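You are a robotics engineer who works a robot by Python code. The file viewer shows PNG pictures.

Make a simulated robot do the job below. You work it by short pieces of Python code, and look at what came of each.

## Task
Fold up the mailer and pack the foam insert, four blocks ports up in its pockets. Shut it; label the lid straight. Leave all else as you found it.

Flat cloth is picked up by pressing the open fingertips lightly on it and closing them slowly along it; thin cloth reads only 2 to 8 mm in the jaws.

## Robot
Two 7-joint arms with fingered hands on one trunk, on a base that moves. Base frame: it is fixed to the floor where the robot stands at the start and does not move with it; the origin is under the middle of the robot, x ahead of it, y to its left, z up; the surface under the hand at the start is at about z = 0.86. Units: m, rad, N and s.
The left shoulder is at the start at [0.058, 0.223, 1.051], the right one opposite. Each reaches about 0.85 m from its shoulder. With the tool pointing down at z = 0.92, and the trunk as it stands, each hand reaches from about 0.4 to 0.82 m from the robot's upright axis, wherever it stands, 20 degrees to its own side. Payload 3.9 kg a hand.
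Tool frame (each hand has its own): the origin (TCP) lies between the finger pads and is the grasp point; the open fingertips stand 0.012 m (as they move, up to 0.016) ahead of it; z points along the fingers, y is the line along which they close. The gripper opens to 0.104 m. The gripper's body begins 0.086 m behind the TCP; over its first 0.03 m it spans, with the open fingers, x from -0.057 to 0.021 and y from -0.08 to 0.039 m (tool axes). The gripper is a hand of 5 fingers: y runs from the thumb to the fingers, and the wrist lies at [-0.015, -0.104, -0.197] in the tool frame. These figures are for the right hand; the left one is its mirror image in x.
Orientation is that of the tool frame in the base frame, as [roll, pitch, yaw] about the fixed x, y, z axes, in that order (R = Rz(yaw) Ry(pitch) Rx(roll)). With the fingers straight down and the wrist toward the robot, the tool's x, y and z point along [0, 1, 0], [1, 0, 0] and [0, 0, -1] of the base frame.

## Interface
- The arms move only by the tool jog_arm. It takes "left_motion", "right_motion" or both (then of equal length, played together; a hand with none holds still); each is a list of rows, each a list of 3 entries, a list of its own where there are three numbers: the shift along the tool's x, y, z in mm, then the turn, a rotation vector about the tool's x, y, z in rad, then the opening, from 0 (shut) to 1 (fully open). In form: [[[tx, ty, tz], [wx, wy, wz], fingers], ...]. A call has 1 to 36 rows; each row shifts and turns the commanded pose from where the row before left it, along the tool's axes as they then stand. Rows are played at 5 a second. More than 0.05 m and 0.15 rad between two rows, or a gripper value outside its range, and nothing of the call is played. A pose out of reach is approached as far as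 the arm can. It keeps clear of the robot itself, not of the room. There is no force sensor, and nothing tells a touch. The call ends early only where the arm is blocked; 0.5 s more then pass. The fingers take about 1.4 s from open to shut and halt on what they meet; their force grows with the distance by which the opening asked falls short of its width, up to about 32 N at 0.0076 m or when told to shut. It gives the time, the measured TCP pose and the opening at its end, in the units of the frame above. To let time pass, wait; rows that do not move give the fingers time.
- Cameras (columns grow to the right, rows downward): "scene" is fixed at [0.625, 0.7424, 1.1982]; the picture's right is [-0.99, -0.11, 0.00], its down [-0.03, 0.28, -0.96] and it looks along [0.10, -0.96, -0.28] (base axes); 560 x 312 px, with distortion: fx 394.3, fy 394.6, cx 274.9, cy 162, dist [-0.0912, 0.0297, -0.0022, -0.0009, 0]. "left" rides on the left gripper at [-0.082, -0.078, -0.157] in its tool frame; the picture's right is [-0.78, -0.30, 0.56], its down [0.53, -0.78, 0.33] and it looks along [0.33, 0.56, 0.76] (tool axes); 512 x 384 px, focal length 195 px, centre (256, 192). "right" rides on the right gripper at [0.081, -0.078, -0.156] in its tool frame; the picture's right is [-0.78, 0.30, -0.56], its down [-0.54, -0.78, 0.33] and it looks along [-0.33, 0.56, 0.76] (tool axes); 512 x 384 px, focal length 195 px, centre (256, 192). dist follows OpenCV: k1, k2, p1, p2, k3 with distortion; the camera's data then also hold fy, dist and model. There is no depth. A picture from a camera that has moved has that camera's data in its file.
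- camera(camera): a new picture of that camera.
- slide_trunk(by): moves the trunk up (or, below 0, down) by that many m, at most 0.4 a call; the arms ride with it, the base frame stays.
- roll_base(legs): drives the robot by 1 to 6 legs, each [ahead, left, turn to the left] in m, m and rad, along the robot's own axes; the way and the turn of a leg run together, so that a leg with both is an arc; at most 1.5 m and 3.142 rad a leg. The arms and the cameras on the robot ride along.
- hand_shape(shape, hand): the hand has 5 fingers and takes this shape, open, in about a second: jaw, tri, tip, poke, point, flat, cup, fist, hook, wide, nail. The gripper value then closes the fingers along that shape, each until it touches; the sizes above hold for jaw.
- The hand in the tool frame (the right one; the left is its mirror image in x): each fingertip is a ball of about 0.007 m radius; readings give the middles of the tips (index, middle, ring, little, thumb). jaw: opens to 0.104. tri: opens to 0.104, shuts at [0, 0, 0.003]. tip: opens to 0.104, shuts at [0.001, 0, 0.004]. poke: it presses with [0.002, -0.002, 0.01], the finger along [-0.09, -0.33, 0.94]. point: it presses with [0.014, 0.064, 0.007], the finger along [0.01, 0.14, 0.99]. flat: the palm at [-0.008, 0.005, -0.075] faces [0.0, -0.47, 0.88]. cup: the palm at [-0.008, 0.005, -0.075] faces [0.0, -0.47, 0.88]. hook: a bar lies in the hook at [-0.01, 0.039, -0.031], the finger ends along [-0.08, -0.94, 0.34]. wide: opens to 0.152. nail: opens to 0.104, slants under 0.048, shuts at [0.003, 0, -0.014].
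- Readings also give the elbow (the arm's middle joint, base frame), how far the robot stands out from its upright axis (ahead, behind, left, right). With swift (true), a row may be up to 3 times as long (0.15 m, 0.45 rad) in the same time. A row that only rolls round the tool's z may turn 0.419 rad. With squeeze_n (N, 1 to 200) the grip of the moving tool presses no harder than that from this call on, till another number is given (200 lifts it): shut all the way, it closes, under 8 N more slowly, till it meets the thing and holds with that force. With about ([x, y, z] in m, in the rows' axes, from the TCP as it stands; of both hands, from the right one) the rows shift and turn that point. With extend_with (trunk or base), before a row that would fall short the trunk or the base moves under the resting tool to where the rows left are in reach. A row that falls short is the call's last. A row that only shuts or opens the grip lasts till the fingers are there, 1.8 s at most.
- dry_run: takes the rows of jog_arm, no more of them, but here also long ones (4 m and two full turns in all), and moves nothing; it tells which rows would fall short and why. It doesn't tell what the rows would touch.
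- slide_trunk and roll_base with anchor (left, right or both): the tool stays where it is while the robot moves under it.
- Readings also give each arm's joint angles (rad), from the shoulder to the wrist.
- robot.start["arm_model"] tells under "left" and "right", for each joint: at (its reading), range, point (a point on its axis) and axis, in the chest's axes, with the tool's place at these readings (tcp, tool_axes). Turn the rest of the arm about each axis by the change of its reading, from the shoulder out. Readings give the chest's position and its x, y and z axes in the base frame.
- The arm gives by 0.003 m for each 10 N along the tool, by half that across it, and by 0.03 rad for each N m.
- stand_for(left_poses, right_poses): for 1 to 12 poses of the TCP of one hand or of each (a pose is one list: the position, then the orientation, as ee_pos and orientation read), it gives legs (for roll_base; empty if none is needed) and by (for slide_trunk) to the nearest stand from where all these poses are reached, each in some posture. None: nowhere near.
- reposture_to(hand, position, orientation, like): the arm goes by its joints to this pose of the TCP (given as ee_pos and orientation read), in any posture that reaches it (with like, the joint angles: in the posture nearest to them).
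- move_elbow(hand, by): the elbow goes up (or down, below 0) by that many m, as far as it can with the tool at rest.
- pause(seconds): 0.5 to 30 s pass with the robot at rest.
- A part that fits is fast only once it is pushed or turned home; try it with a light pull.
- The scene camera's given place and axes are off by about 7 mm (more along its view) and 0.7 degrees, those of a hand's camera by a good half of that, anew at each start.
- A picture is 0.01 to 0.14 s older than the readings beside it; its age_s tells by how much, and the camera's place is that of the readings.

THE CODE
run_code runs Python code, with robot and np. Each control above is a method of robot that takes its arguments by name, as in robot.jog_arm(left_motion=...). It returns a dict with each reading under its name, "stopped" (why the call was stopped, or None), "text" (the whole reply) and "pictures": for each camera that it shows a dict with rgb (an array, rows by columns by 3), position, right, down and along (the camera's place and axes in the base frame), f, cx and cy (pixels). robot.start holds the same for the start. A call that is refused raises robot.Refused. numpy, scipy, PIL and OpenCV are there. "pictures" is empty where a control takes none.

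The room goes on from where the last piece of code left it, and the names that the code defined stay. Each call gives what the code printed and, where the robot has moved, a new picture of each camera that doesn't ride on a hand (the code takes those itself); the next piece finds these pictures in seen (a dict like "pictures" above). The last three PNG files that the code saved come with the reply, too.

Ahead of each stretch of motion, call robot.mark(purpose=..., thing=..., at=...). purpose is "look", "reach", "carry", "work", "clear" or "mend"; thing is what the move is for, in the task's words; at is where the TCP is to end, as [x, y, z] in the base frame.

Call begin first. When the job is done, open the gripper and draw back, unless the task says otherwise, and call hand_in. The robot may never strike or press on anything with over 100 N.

Request:
begin()

```text
The code runs in /workdir/runs/start0.
time: 0.0
left_ee_pos: [0.5169, 0.2561, 1.0216]
left_orientation: [-3.14, -0.001, 1.573]
left_opening: 0.1038
left_shape: jaw
left_fingertips: [[-0.0065, 0.0578, 0.0036], [0.0105, 0.0585, 0.0039], [0.0281, 0.06, 0.0006], [0.0428, 0.0569, -0.019], [0.0004, -0.0584, 0.0021]]
left_joint angles: [1.421, 0.728, -0.511, 1.922, 0.99, -2.012, 0.684]
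left_elbow: [0.3018, 0.4362, 0.9893]
right_ee_pos: [0.4039, -0.1669, 1.0327]
right_orientation: [-3.141, -0.001, 1.569]
right_opening: 0.1037
right_shape: jaw
right_fingertips: [[0.0056, 0.0579, 0.0028], [-0.0104, 0.0595, 0.0033], [-0.028, 0.0598, 0.0001], [-0.0435, 0.057, -0.0188], [0.0004, -0.0591, 0.0016]]
right_joint angles: [1.834, 0.805, -0.939, 2.272, 1.41, -1.969, 1.316]
right_elbow: [0.2967, -0.4474, 1.0853]
trunk travel left (down, up): [-0.175, 0.216]
robot x, y, heading: [-0.0011, 0.0005, 0.0]
stands out: [0.593, 0.424, 0.514, 0.524]
chest position: [0.0198, 0.0009, 1.0563]
chest axes: [[0.9857, 0.0, -0.1684], [0.0, 1.0, -0.0002], [0.1684, 0.0002, 0.9857]]
at 0 s; pictures: scene
```

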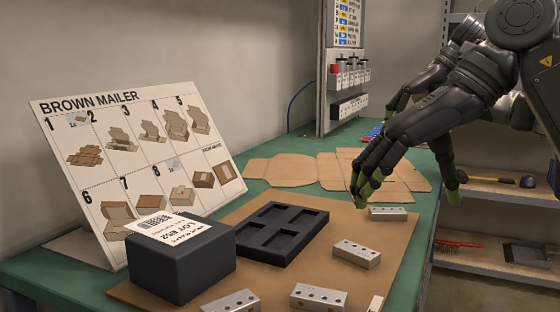

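```python
import numpy as np, cv2, os
from PIL import Image
print(os.getcwd())
print(robot.start.keys())
for k,v in robot.start.items():
    if k not in('pictures',): print(k, v)
P={}
for c in ['scene','left','right']:
    r=robot.camera(camera=c)
    p=r['pictures'][c]
    P[c]=p
    print(c,{k:v for k,v in p.items() if k!='rgb'})
    im=Image.fromarray(p['rgb']); im=im.resize((im.width*3,im.height*3),Image.LANCZOS); im.save(f'{c}0.png')
```

```text
/workdir/runs/start0
dict_keys(['stopped', 'text', 'time', 'left_ee_pos', 'left_orientation', 'left_opening', 'left_shape', 'left_fingertips', 'left_joint angles', 'left_elbow', 'right_ee_pos', 'right_orientation', 'right_opening', 'right_shape', 'right_fingertips', 'right_joint angles', 'right_elbow', 'trunk travel left (down, up)', 'robot x, y, heading', 'stands out', 'chest position', 'chest axes', 'pictures', 'arm_model'])
stopped None
text time: 0.0
left_ee_pos: [0.5169, 0.2561, 1.0216]
left_orientation: [-3.14, -0.001, 1.573]
left_opening: 0.1038
left_shape: jaw
left_fingertips: [[-0.0065, 0.0578, 0.0036], [0.0105, 0.0585, 0.0039], [0.0281, 0.06, 0.0006], [0.0428, 0.0569, -0.019], [0.0004, -0.0584, 0.0021]]
left_joint angles: [1.421, 0.728, -0.511, 1.922, 0.99, -2.012, 0.684]
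left_elbow: [0.3018, 0.4362, 0.9893]
right_ee_pos: [0.4039, -0.1669, 1.0327]
right_orientation: [-3.141, -0.001, 1.569]
right_opening: 0.1037
right_shape: jaw
right_fingertips: [[0.0056, 0.0579, 0.0028], [-0.0104, 0.0595, 0.0033], [-0.028, 0.0598, 0.0001], [-0.0435, 0.057, -0.0188], [0.0004, -0.0591, 0.0016]]
right_joint angles: [1.834, 0.805, -0.939, 2.272, 1.41, -1.969, 1.316]
right_elbow: [0.2967, -0.4474, 1.0853]
trunk travel left (down, up): [-0.175, 0.216]
robot x, y, heading: [-0.0011, 0.0005, 0.0]
stands out: [0.593, 0.424, 0.514, 0.524]
chest position: [0.0198, 0.0009, 1.0563]
chest axes: [[0.9857, 0.0, -0.1684], [0.0, 1.0, -0.0002], [0.1684, 0.0002, 0.9857]]
time 0.0
left_ee_pos [0.5169, 0.2561, 1.0216]
left_orientation [-3.14, -0.001, 1.573]
left_opening 0.1038
left_shape jaw
left_fingertips [[-0.0065, 0.0578, 0.0036], [0.0105, 0.0585, 0.0039], [0.0281, 0.06, 0.0006], [0.0428, 0.0569, -0.019], [0.0004, -0.0584, 0.0021]]
left_joint angles [1.421, 0.728, -0.511, 1.922, 0.99, -2.012, 0.684]
left_elbow [0.3018, 0.4362, 0.9893]
right_ee_pos [0.4039, -0.1669, 1.0327]
right_orientation [-3.141, -0.001, 1.569]
right_opening 0.1037
right_shape jaw
right_fingertips [[0.0056, 0.0579, 0.0028], [-0.0104, 0.0595, 0.0033], [-0.028, 0.0598, 0.0001], [-0.0435, 0.057, -0.0188], [0.0004, -0.0591, 0.0016]]
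right_joint angles [1.834, 0.805, -0.939, 2.272, 1.41, -1.969, 1.316]
right_elbow [0.2967, -0.4474, 1.0853]
trunk travel left (down, up) [-0.175, 0.216]
robot x, y, heading [-0.0011, 0.0005, 0.0]
stands out [0.593, 0.424, 0.514, 0.524]
chest position [0.0198, 0.0009, 1.0563]
chest axes [[0.9857, 0.0, -0.1684], [0.0, 1.0, -0.0002], [0.1684, 0.0002, 0.9857]]
arm_model {'left': {'at': [1.42017, 0.72833, -0.51121, 1.92178, 0.98925, -2.01184, 0.68487], 'range': [[-1.15192, 2.96706], [-0.40143, 2.56563], [-2.56563, 2.56563], [0.03491, 2.51327], [-2.86234, 2.86234], [-2.00713, 2.00713], [-3.00197, 3.00197]], 'point': [[0.0379, 0.1533, 0.0004], [0.0379, 0.2228, 0.0004], [0.1105, 0.2883, -0.0104], [0.2887, 0.4336, -0.0195], [0.3222, 0.3883, 0.0617], [0.3571, 0.2707, 0.2267], [0.3972, 0.2707, 0.189]], 'axis': [[0.0, -1.0, -0.0002], [0.1482, -0.0002, 0.989], [-0.738, -0.6657, 0.1105], [0.5017, -0.6508, -0.5699], [-0.1701, 0.5718, -0.8026], [-0.4331, -0.7749, -0.4603], [-0.7279, -0.0005, 0.6857]], 'slides': [False, False, False, False, False, False, False], 'tcp': [0.4934, 0.2558, 0.0499], 'tool_axes': [[-0.0007, 1.0, -0.0001], [0.9857, 0.0007, 0.1686], [0.1686, 0.0, -0.9857]]}, 'right': {'at': [1.83452, 0.80425, -0.93864, 2.27242, 1.4097, -1.96856, 1.3165], 'range': [[-1.15192, 2.96706], [-0.40143, 2.56563], [-2.56563, 2.56563], [0.03491, 2.51327], [-2.86234, 2.86234], [-2.00713, 2.00713], [-3.00197, 3.00197]], 'point': [[0.038, -0.1538, 0.0004], [0.038, -0.2233, 0.0003], [0.1037, -0.2941, 0.0182], [0.2653, -0.4481, 0.0744], [0.269, -0.3655, 0.1286], [0.2438, -0.182, 0.218], [0.2839, -0.1821, 0.1803]], 'axis': [[0.0, -1.0, -0.0002], [0.2625, 0.0002, -0.9649], [0.6693, -0.7204, 0.182], [-0.6225, -0.41, 0.6666], [-0.1222, 0.8923, 0.4347], [0.6631, -0.2524, 0.7046], [0.7281, -0.0005,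 -0.6854]], 'slides': [False, False, False, False, False, False, False], 'tcp': [0.3801, -0.1671, 0.0412], 'tool_axes': [[0.001, 1.0, 0.0003], [0.9856, -0.0011, 0.169], [0.169, 0.0001, -0.9856]]}}
scene {'position': array([0.625 , 0.7424, 1.1982]), 'right': array([-0.9943, -0.107 ,  0.    ]), 'down': array([-0.0297,  0.2756, -0.9608]), 'along': array([ 0.1028, -0.9553, -0.2772]), 'f': 394.3, 'cx': 274.9, 'cy': 162.0, 'fy': 394.6, 'dist': array([-0.0912,  0.0297, -0.0022, -0.0009,  0.    ]), 'model': 'radial', 'age_s': 0.042}
left {'position': array([0.438 , 0.1745, 1.177 ]), 'right': array([-0.2961, -0.7772, -0.5551]), 'down': array([-0.7787,  0.533 , -0.331 ]), 'along': array([ 0.5531,  0.3343, -0.7631]), 'f': 195.3, 'cx': 256.0, 'cy': 192.0, 'age_s': 0.022}
right {'position': array([ 0.3269, -0.0859,  1.1894]), 'right': array([ 0.2966, -0.7762,  0.5563]), 'down': array([-0.7773, -0.5347, -0.3316]), 'along': array([ 0.5548, -0.3341, -0.7619]), 'f': 195.3, 'cx': 256.0, 'cy': 192.0, 'age_s': 0.037}
at 0 s; pictures: scene0.png, left0.png, right0.png
```

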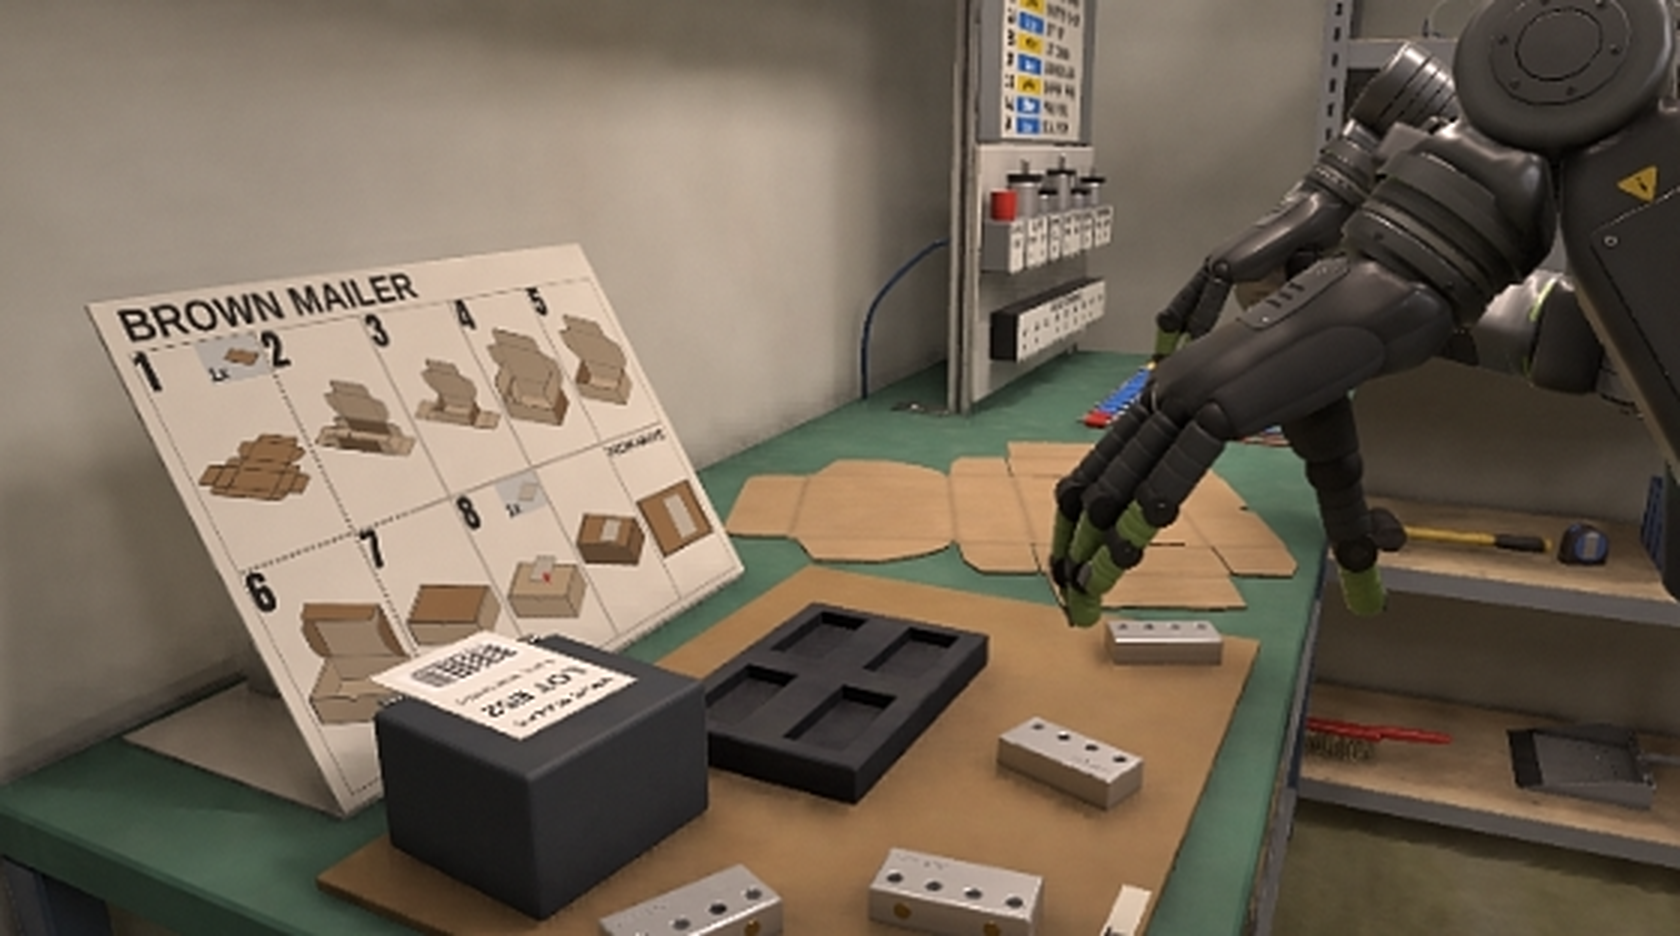

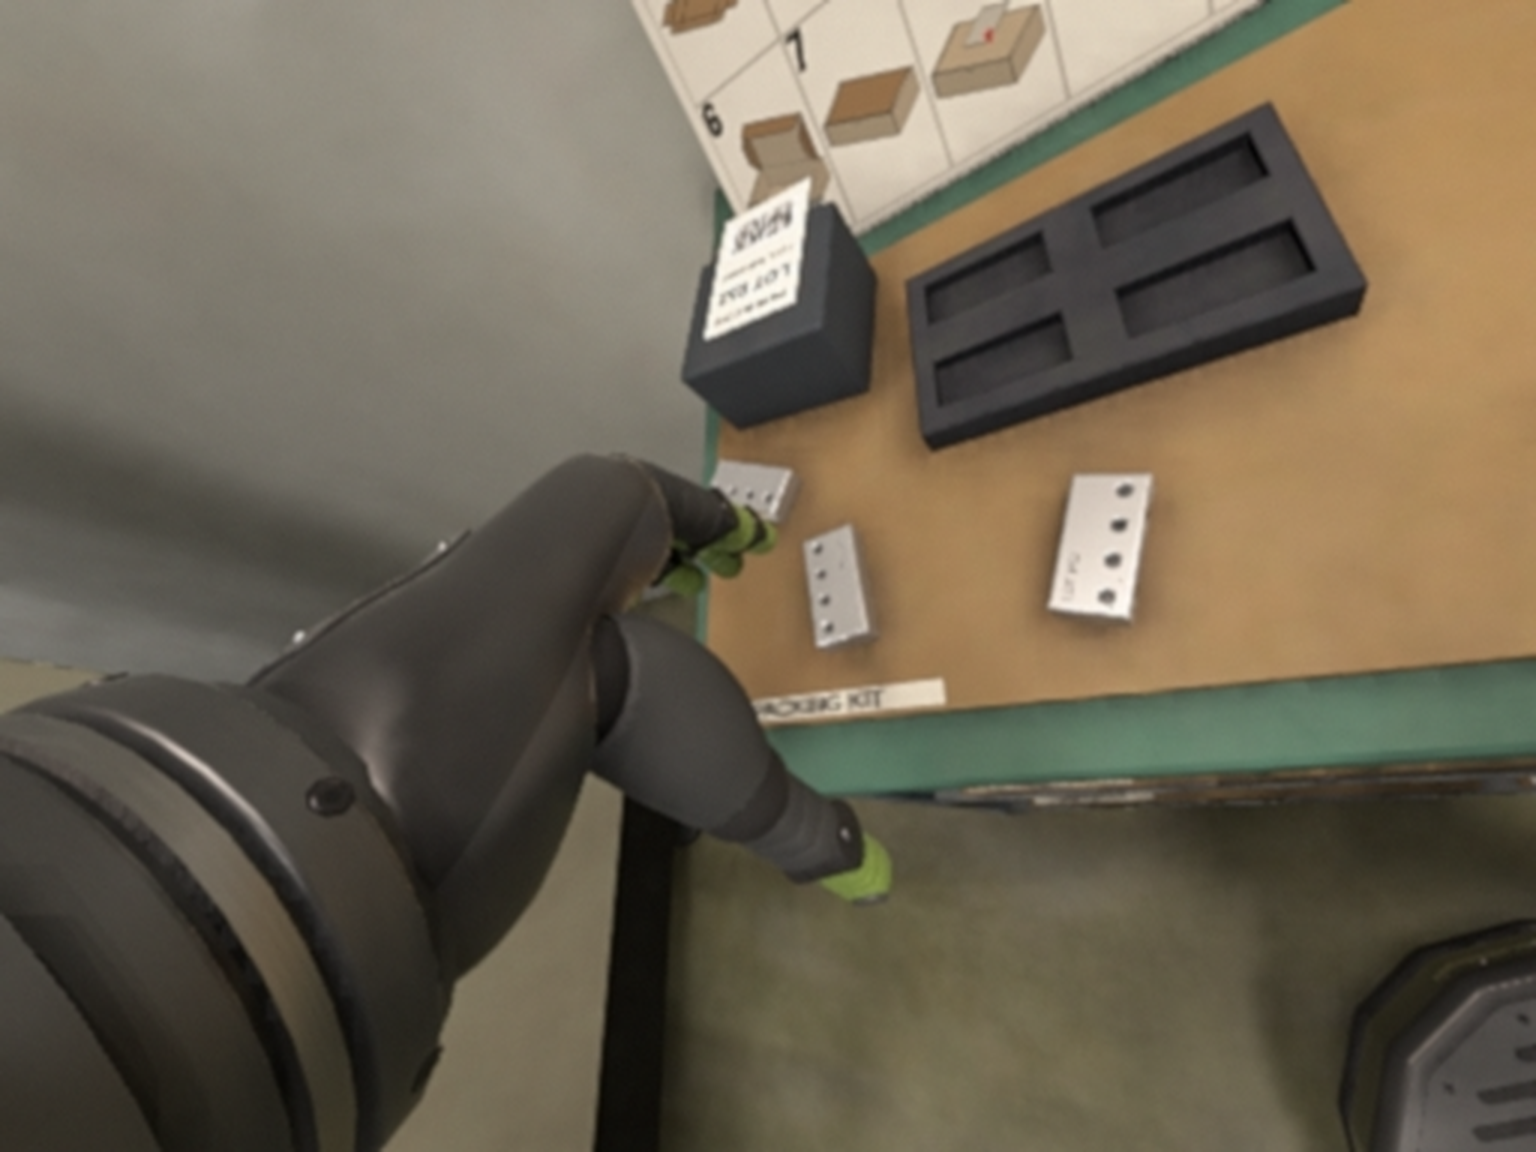

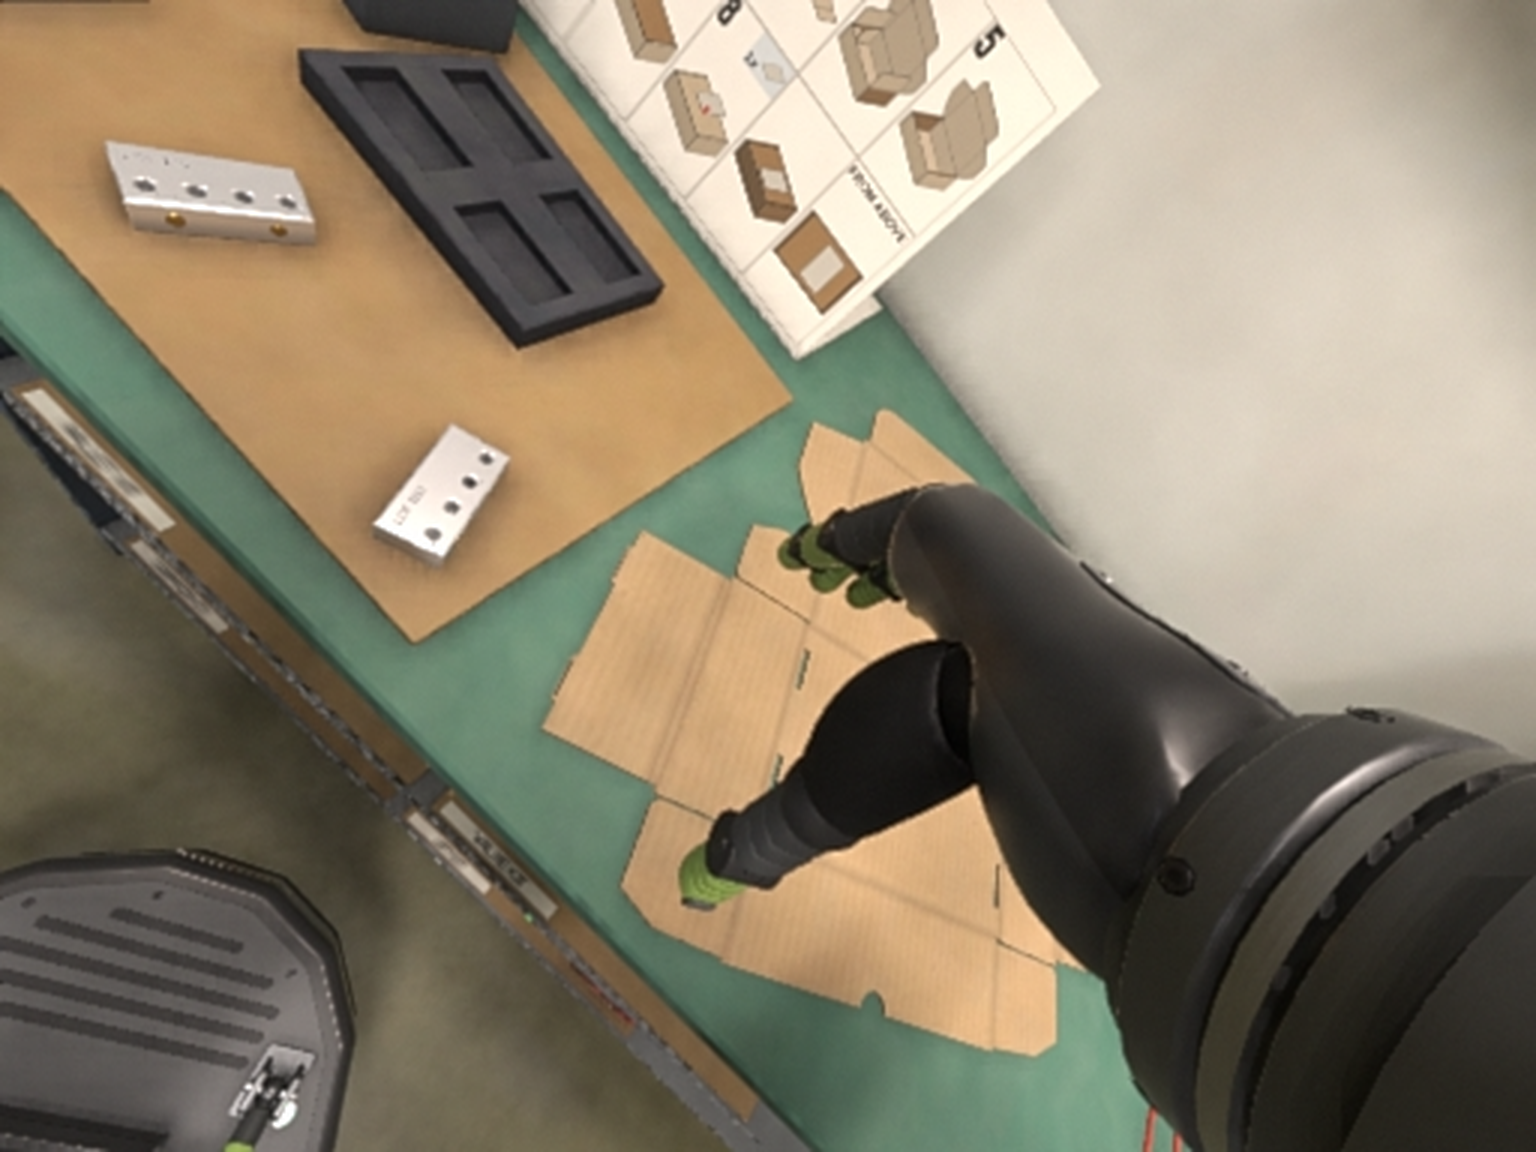

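```python
from scipy.spatial.transform import Rotation as Rot
import pickle
def proj(p,X):
    X=np.atleast_2d(np.asarray(X,float)); d=X-p['position']
    x=d@p['right']; y=d@p['down']; z=d@p['along']
    z=np.where(z>1e-4,z,np.nan)
    x=x/z;y=y/z
    if 'dist' in p and p['dist'] is not None:
        k1,k2,p1,p2,k3=p['dist']; r2=x*x+y*y
        s=1+k1*r2+k2*r2**2+k3*r2**3
        x,y=x*s+2*p1*x*y+p2*(r2+2*x*x), y*s+p1*(r2+2*y*y)+2*p2*x*y
    return np.stack([p['f']*x+p['cx'],p.get('fy',p['f'])*y+p['cy']],-1)
def ray(p,uv):
    uv=np.atleast_2d(np.asarray(uv,float))
    if 'dist' in p and p['dist'] is not None:
        K=np.array([[p['f'],0,p['cx']],[0,p.get('fy',p['f']),p['cy']],[0,0,1]])
        n=cv2.undistortPoints(uv.reshape(-1,1,2),K,np.array(p['dist'])).reshape(-1,2)
    else:
        n=(uv-[p['cx'],p['cy']])/p['f']
    d=n[:,:1]*p['right']+n[:,1:]*p['down']+p['along']
    return d/np.linalg.norm(d,axis=1,keepdims=True)
def onz(p,uv,z):
    d=ray(p,uv); t=(z-p['position'][2])/d[:,2]
    return p['position']+d*t[:,None]
def tri(obs):
    A=np.zeros((3,3));b=np.zeros(3)
    for p,uv in obs:
        d=ray(p,uv)[0]; M=np.eye(3)-np.outer(d,d); A+=M;b+=M@p['position']
    X=np.linalg.solve(A,b)
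    return X,[np.round(proj(p,X)[0]-uv,1) for p,uv in obs]
def topview(p,z,x0,x1,y0,y1,res=0.0005,grid=0.05):
    # image up = +x, image left = +y
    xs=np.arange(x1,x0,-res); ys=np.arange(y1,y0,-res)
    Y,X=np.meshgrid(ys,xs)
    uv=proj(p,np.stack([X.ravel(),Y.ravel(),np.full(X.size,z)],-1))
    uv=np.nan_to_num(uv,nan=-100).astype(np.float32).reshape(X.shape+(2,))
    im=cv2.remap(p['rgb'],uv[...,0],uv[...,1],cv2.INTER_CUBIC).copy()
    if grid:
        ov=im.copy()
        for x in np.arange(np.ceil(x0/grid)*grid,x1,grid):
            r=int(round((x1-x)/res)); cv2.line(ov,(0,r),(im.shape[1],r),(0,255,255),1)
            cv2.putText(im,f'{x:.2f}',(2,r-2),0,0.45,(255,0,0),1); cv2.putText(ov,f'{x:.2f}',(2,r-2),0,0.45,(255,0,0),1)
        for y in np.arange(np.ceil(y0/grid)*grid,y1,grid):
            c=int(round((y1-y)/res)); cv2.line(ov,(c,0),(c,im.shape[0]),(0,255,255),1)
            cv2.putText(im,f'{y:.2f}',(c+2,12),0,0.45,(255,0,0),1); cv2.putText(ov,f'{y:.2f}',(c+2,12),0,0.45,(255,0,0),1)
        im=cv2.addWeighted(im,0.7,ov,0.3,0)
    return im
def save(im,n): Image.fromarray(im).save(n)
def crop(p,u0,v0,u1,v1,s=6,name='crop.png',ticks=True):
    rgb=p['rgb'] if isinstance(p,dict) else p
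    M=np.array([[s,0,-u0*s],[0,s,-v0*s]],float)
    im=cv2.warpAffine(rgb,M,(int((u1-u0)*s),int((v1-v0)*s)),flags=cv2.INTER_CUBIC)
    if ticks:
        st=10 if s>=5 else 20
        for u in range(int(np.ceil(u0/st)*st),int(u1),st):
            cv2.line(im,(int((u-u0)*s),0),(int((u-u0)*s),8),(255,0,0),1); cv2.putText(im,str(u),(int((u-u0)*s)-10,20),0,0.38,(255,0,0),1)
        for v in range(int(np.ceil(v0/st)*st),int(v1),st):
            cv2.line(im,(0,int((v-v0)*s)),(8,int((v-v0)*s)),(255,0,0),1); cv2.putText(im,str(v),(10,int((v-v0)*s)+4),0,0.38,(255,0,0),1)
    if name: save(im,name)
    return im
P0=dict(P)
save(topview(P['right'],0.86,0.25,1.0,-0.55,0.35,0.0007),'tr.png')
save(topview(P['scene'],0.86,0.25,1.0,-0.55,0.55,0.0008),'ts.png')
src=np.float32([[88,303],[580,243],[745,572],[347,815]])/3
H=cv2.getPerspectiveTransform(src,np.float32([[0,0],[1500,0],[1500,1000],[0,1000]]))
save(cv2.warpPerspective(P['scene']['rgb'],H,(1500,1000),flags=cv2.INTER_LANCZOS4),'sheet.png')
```

```text
at 0 s; pictures: tr.png, ts.png, sheet.png
```

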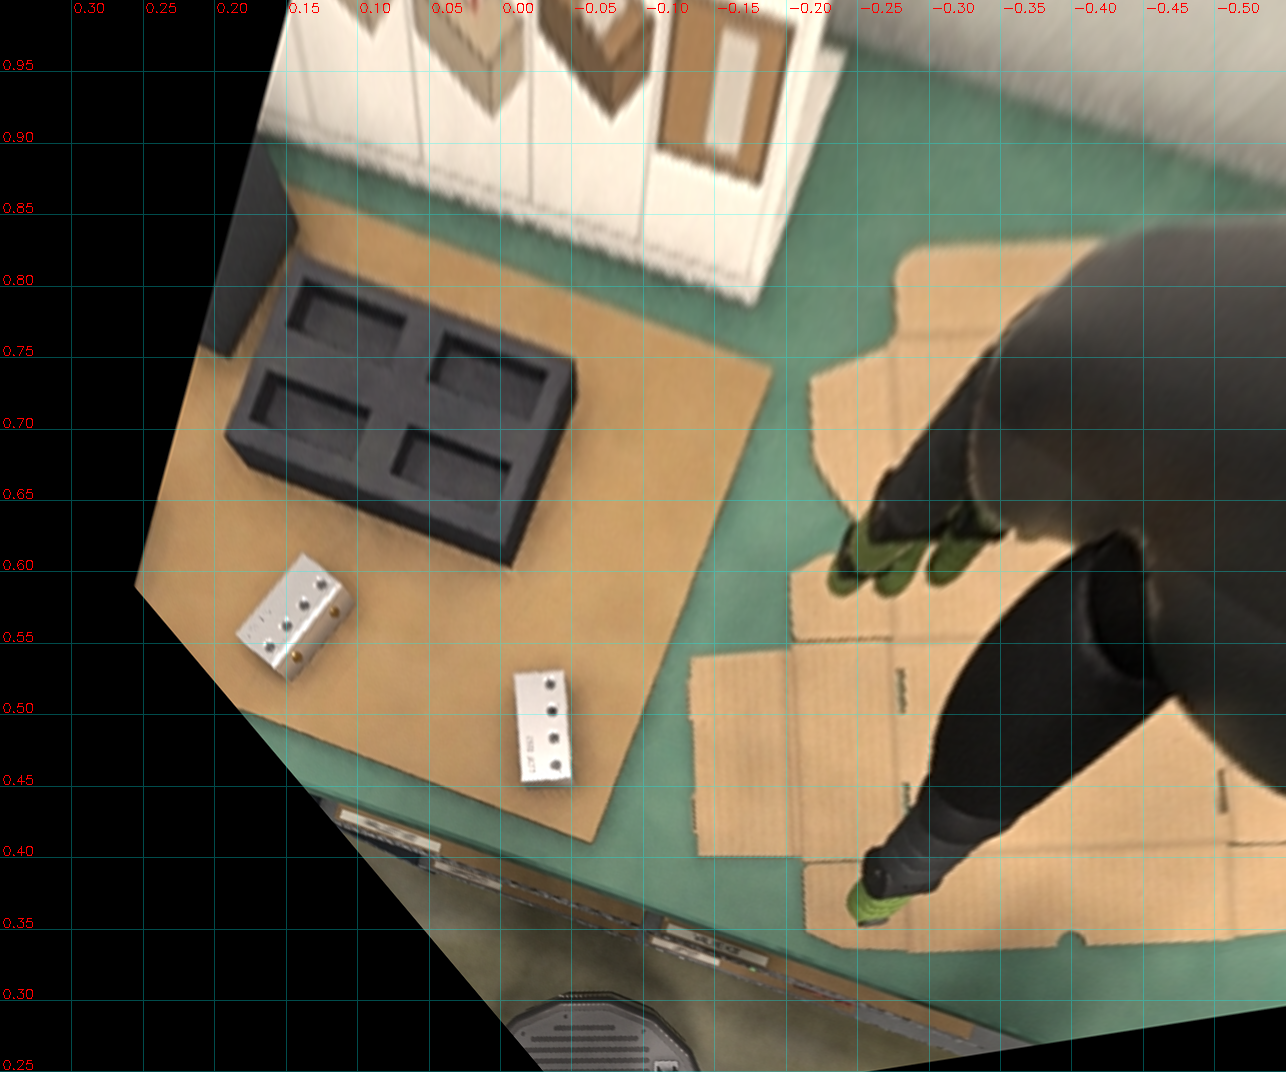

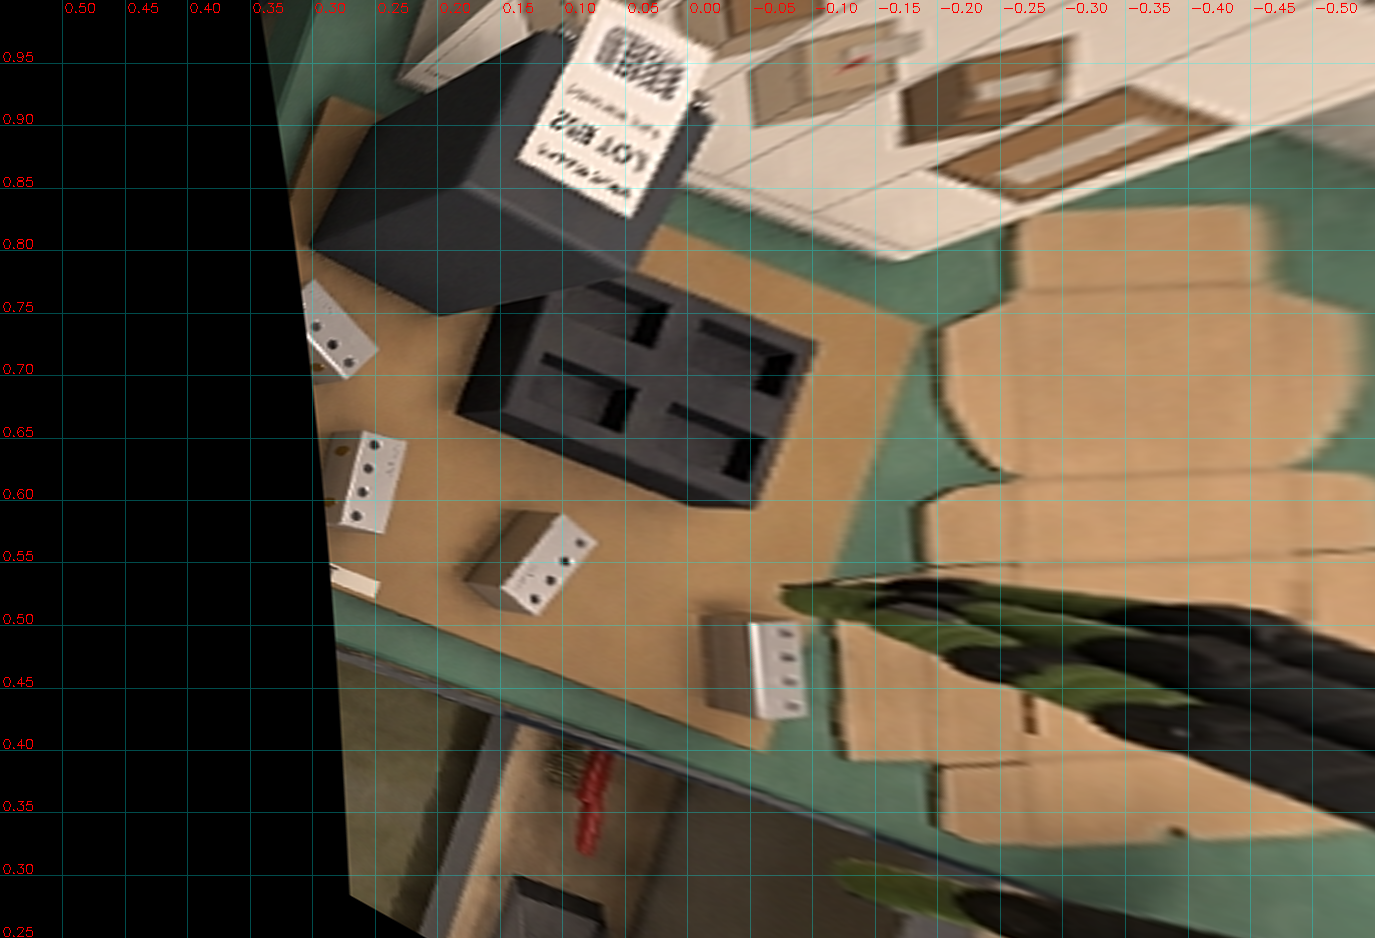

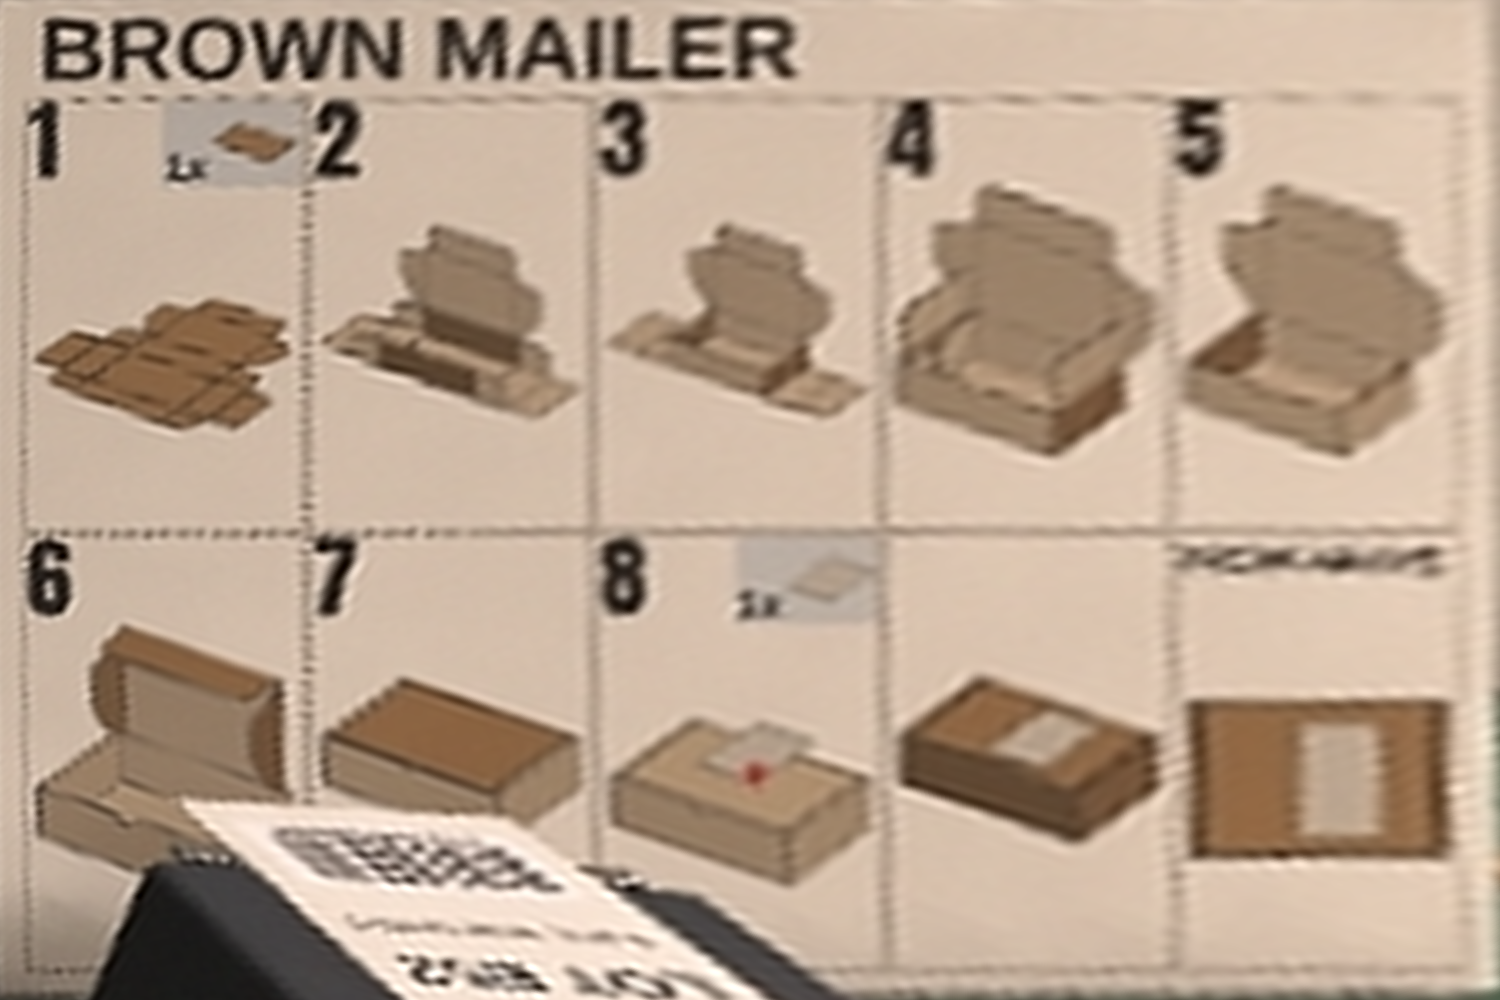

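```python
def avg(cam,n=6):
    ps=[robot.camera(camera=cam)['pictures'][cam] for _ in range(n)]
    p=dict(ps[-1]); p['rgb']=np.mean([q['rgb'].astype(float) for q in ps],0).round().astype(np.uint8)
    print(cam,'diff',np.abs(ps[0]['rgb'].astype(float)-ps[-1]['rgb']).mean())
    return p
for c in P: P0[c]=avg(c)
pr=P0['right']
# sheet plane
im=crop(pr,170,0,380,130,7,None,False); save(np.ascontiguousarray(np.rot90(im,1)),'a.png')
save(topview(pr,0.86,0.28,0.88,-0.72,-0.08,0.0005),'b.png')
crop(P0['scene'],100,80,260,200,9,'c.png')
```

```text
scene diff 0.798592032967033
left diff 7.252190483940972
right diff 2.4069146050347223
at 0 s; pictures: a.png, b.png, c.png
```

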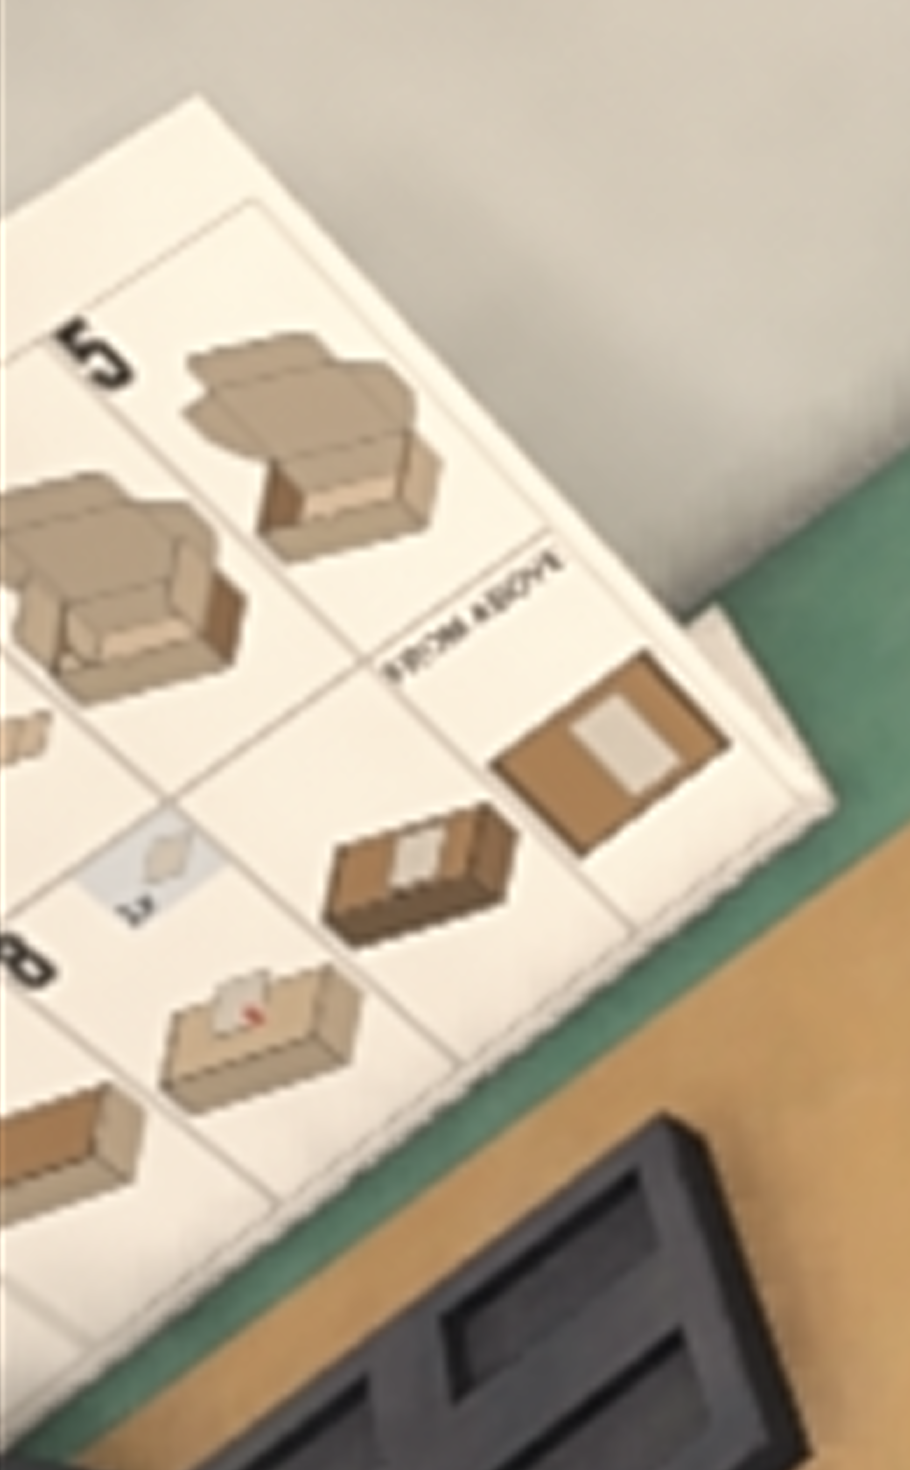

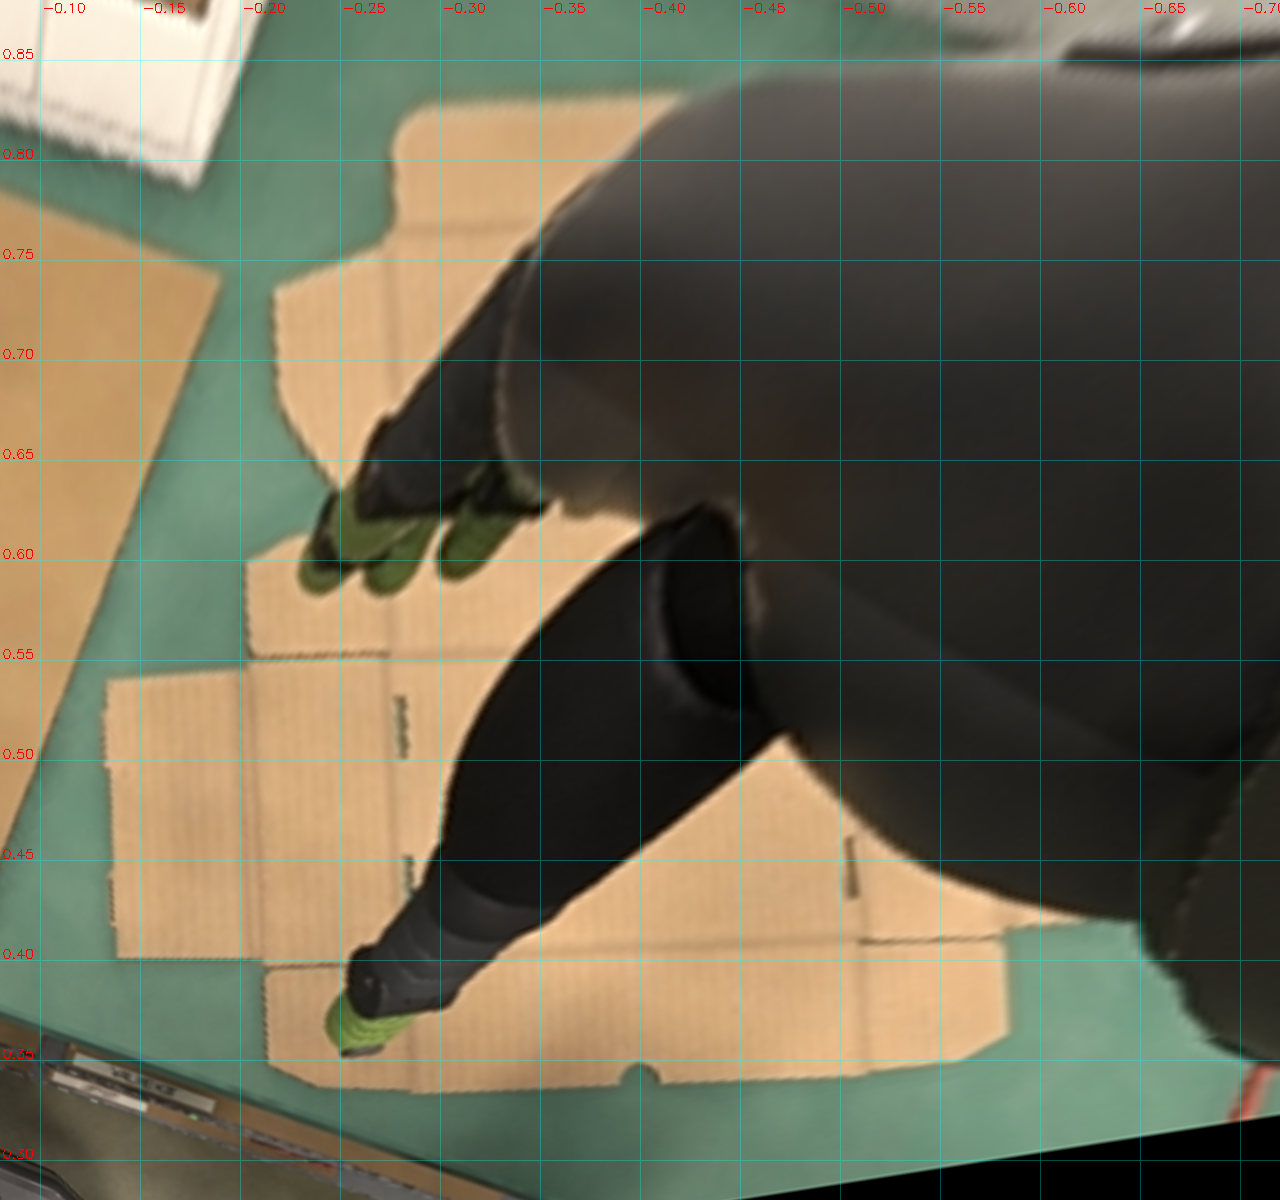

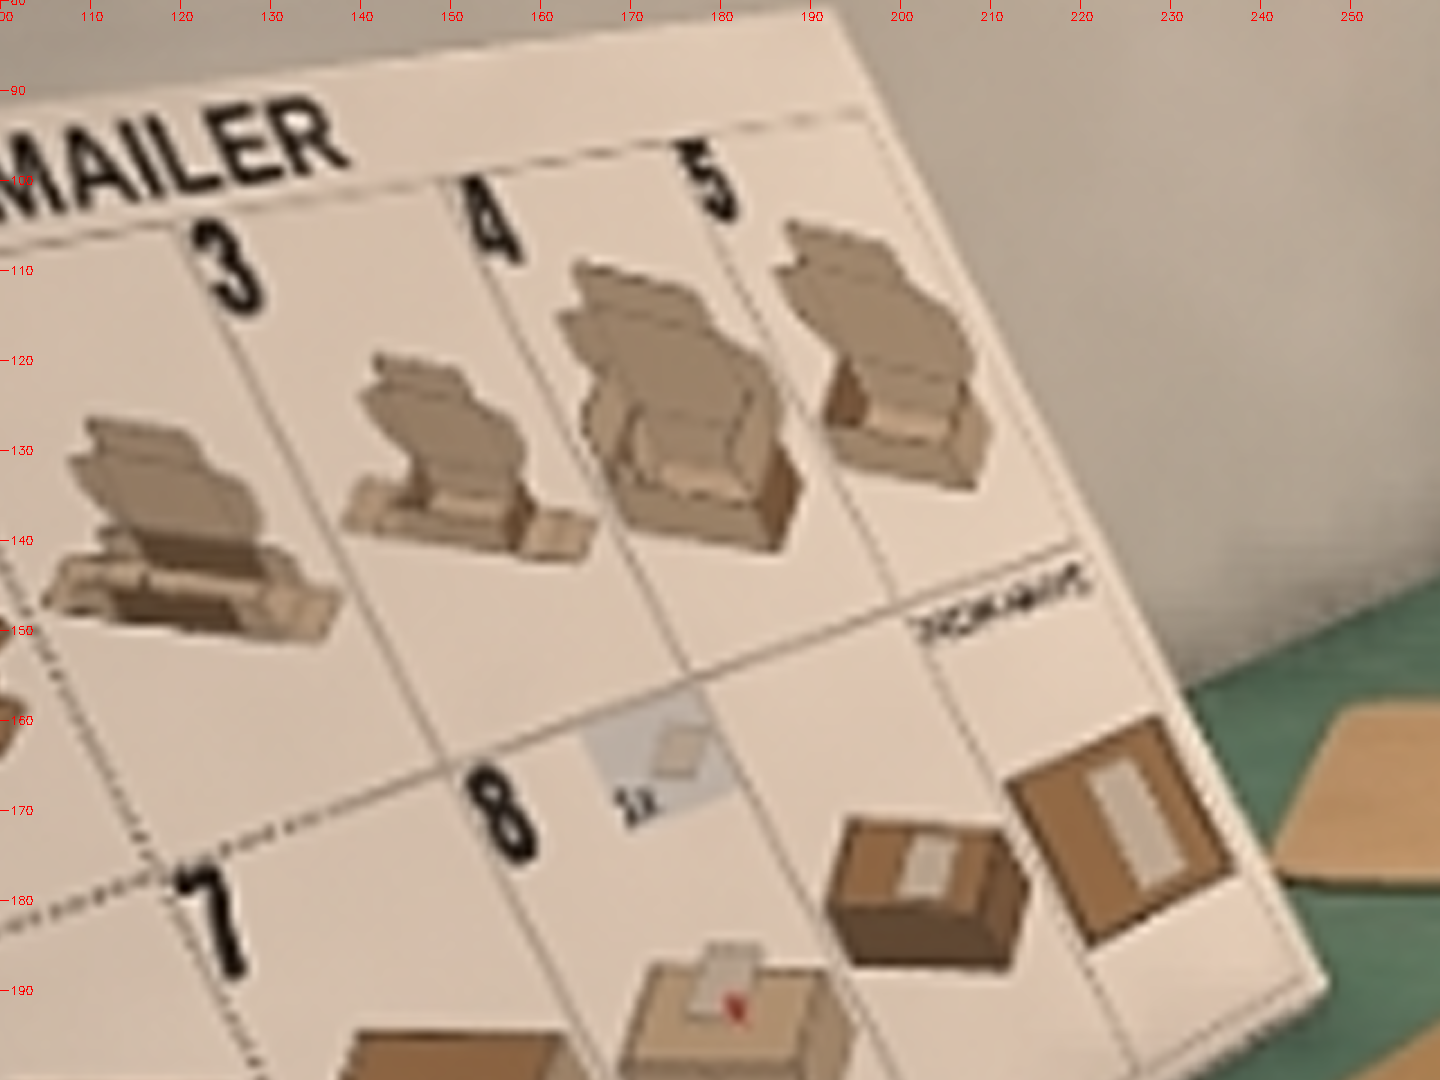

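```python
crop(P0['scene'],235,135,445,215,7,'a.png')
crop(P0['right'],170,130,330,330,6,'b.png')
crop(P0['scene'],330,60,500,230,7,'c.png')
```

```text
at 0 s; pictures: a.png, b.png, c.png
```

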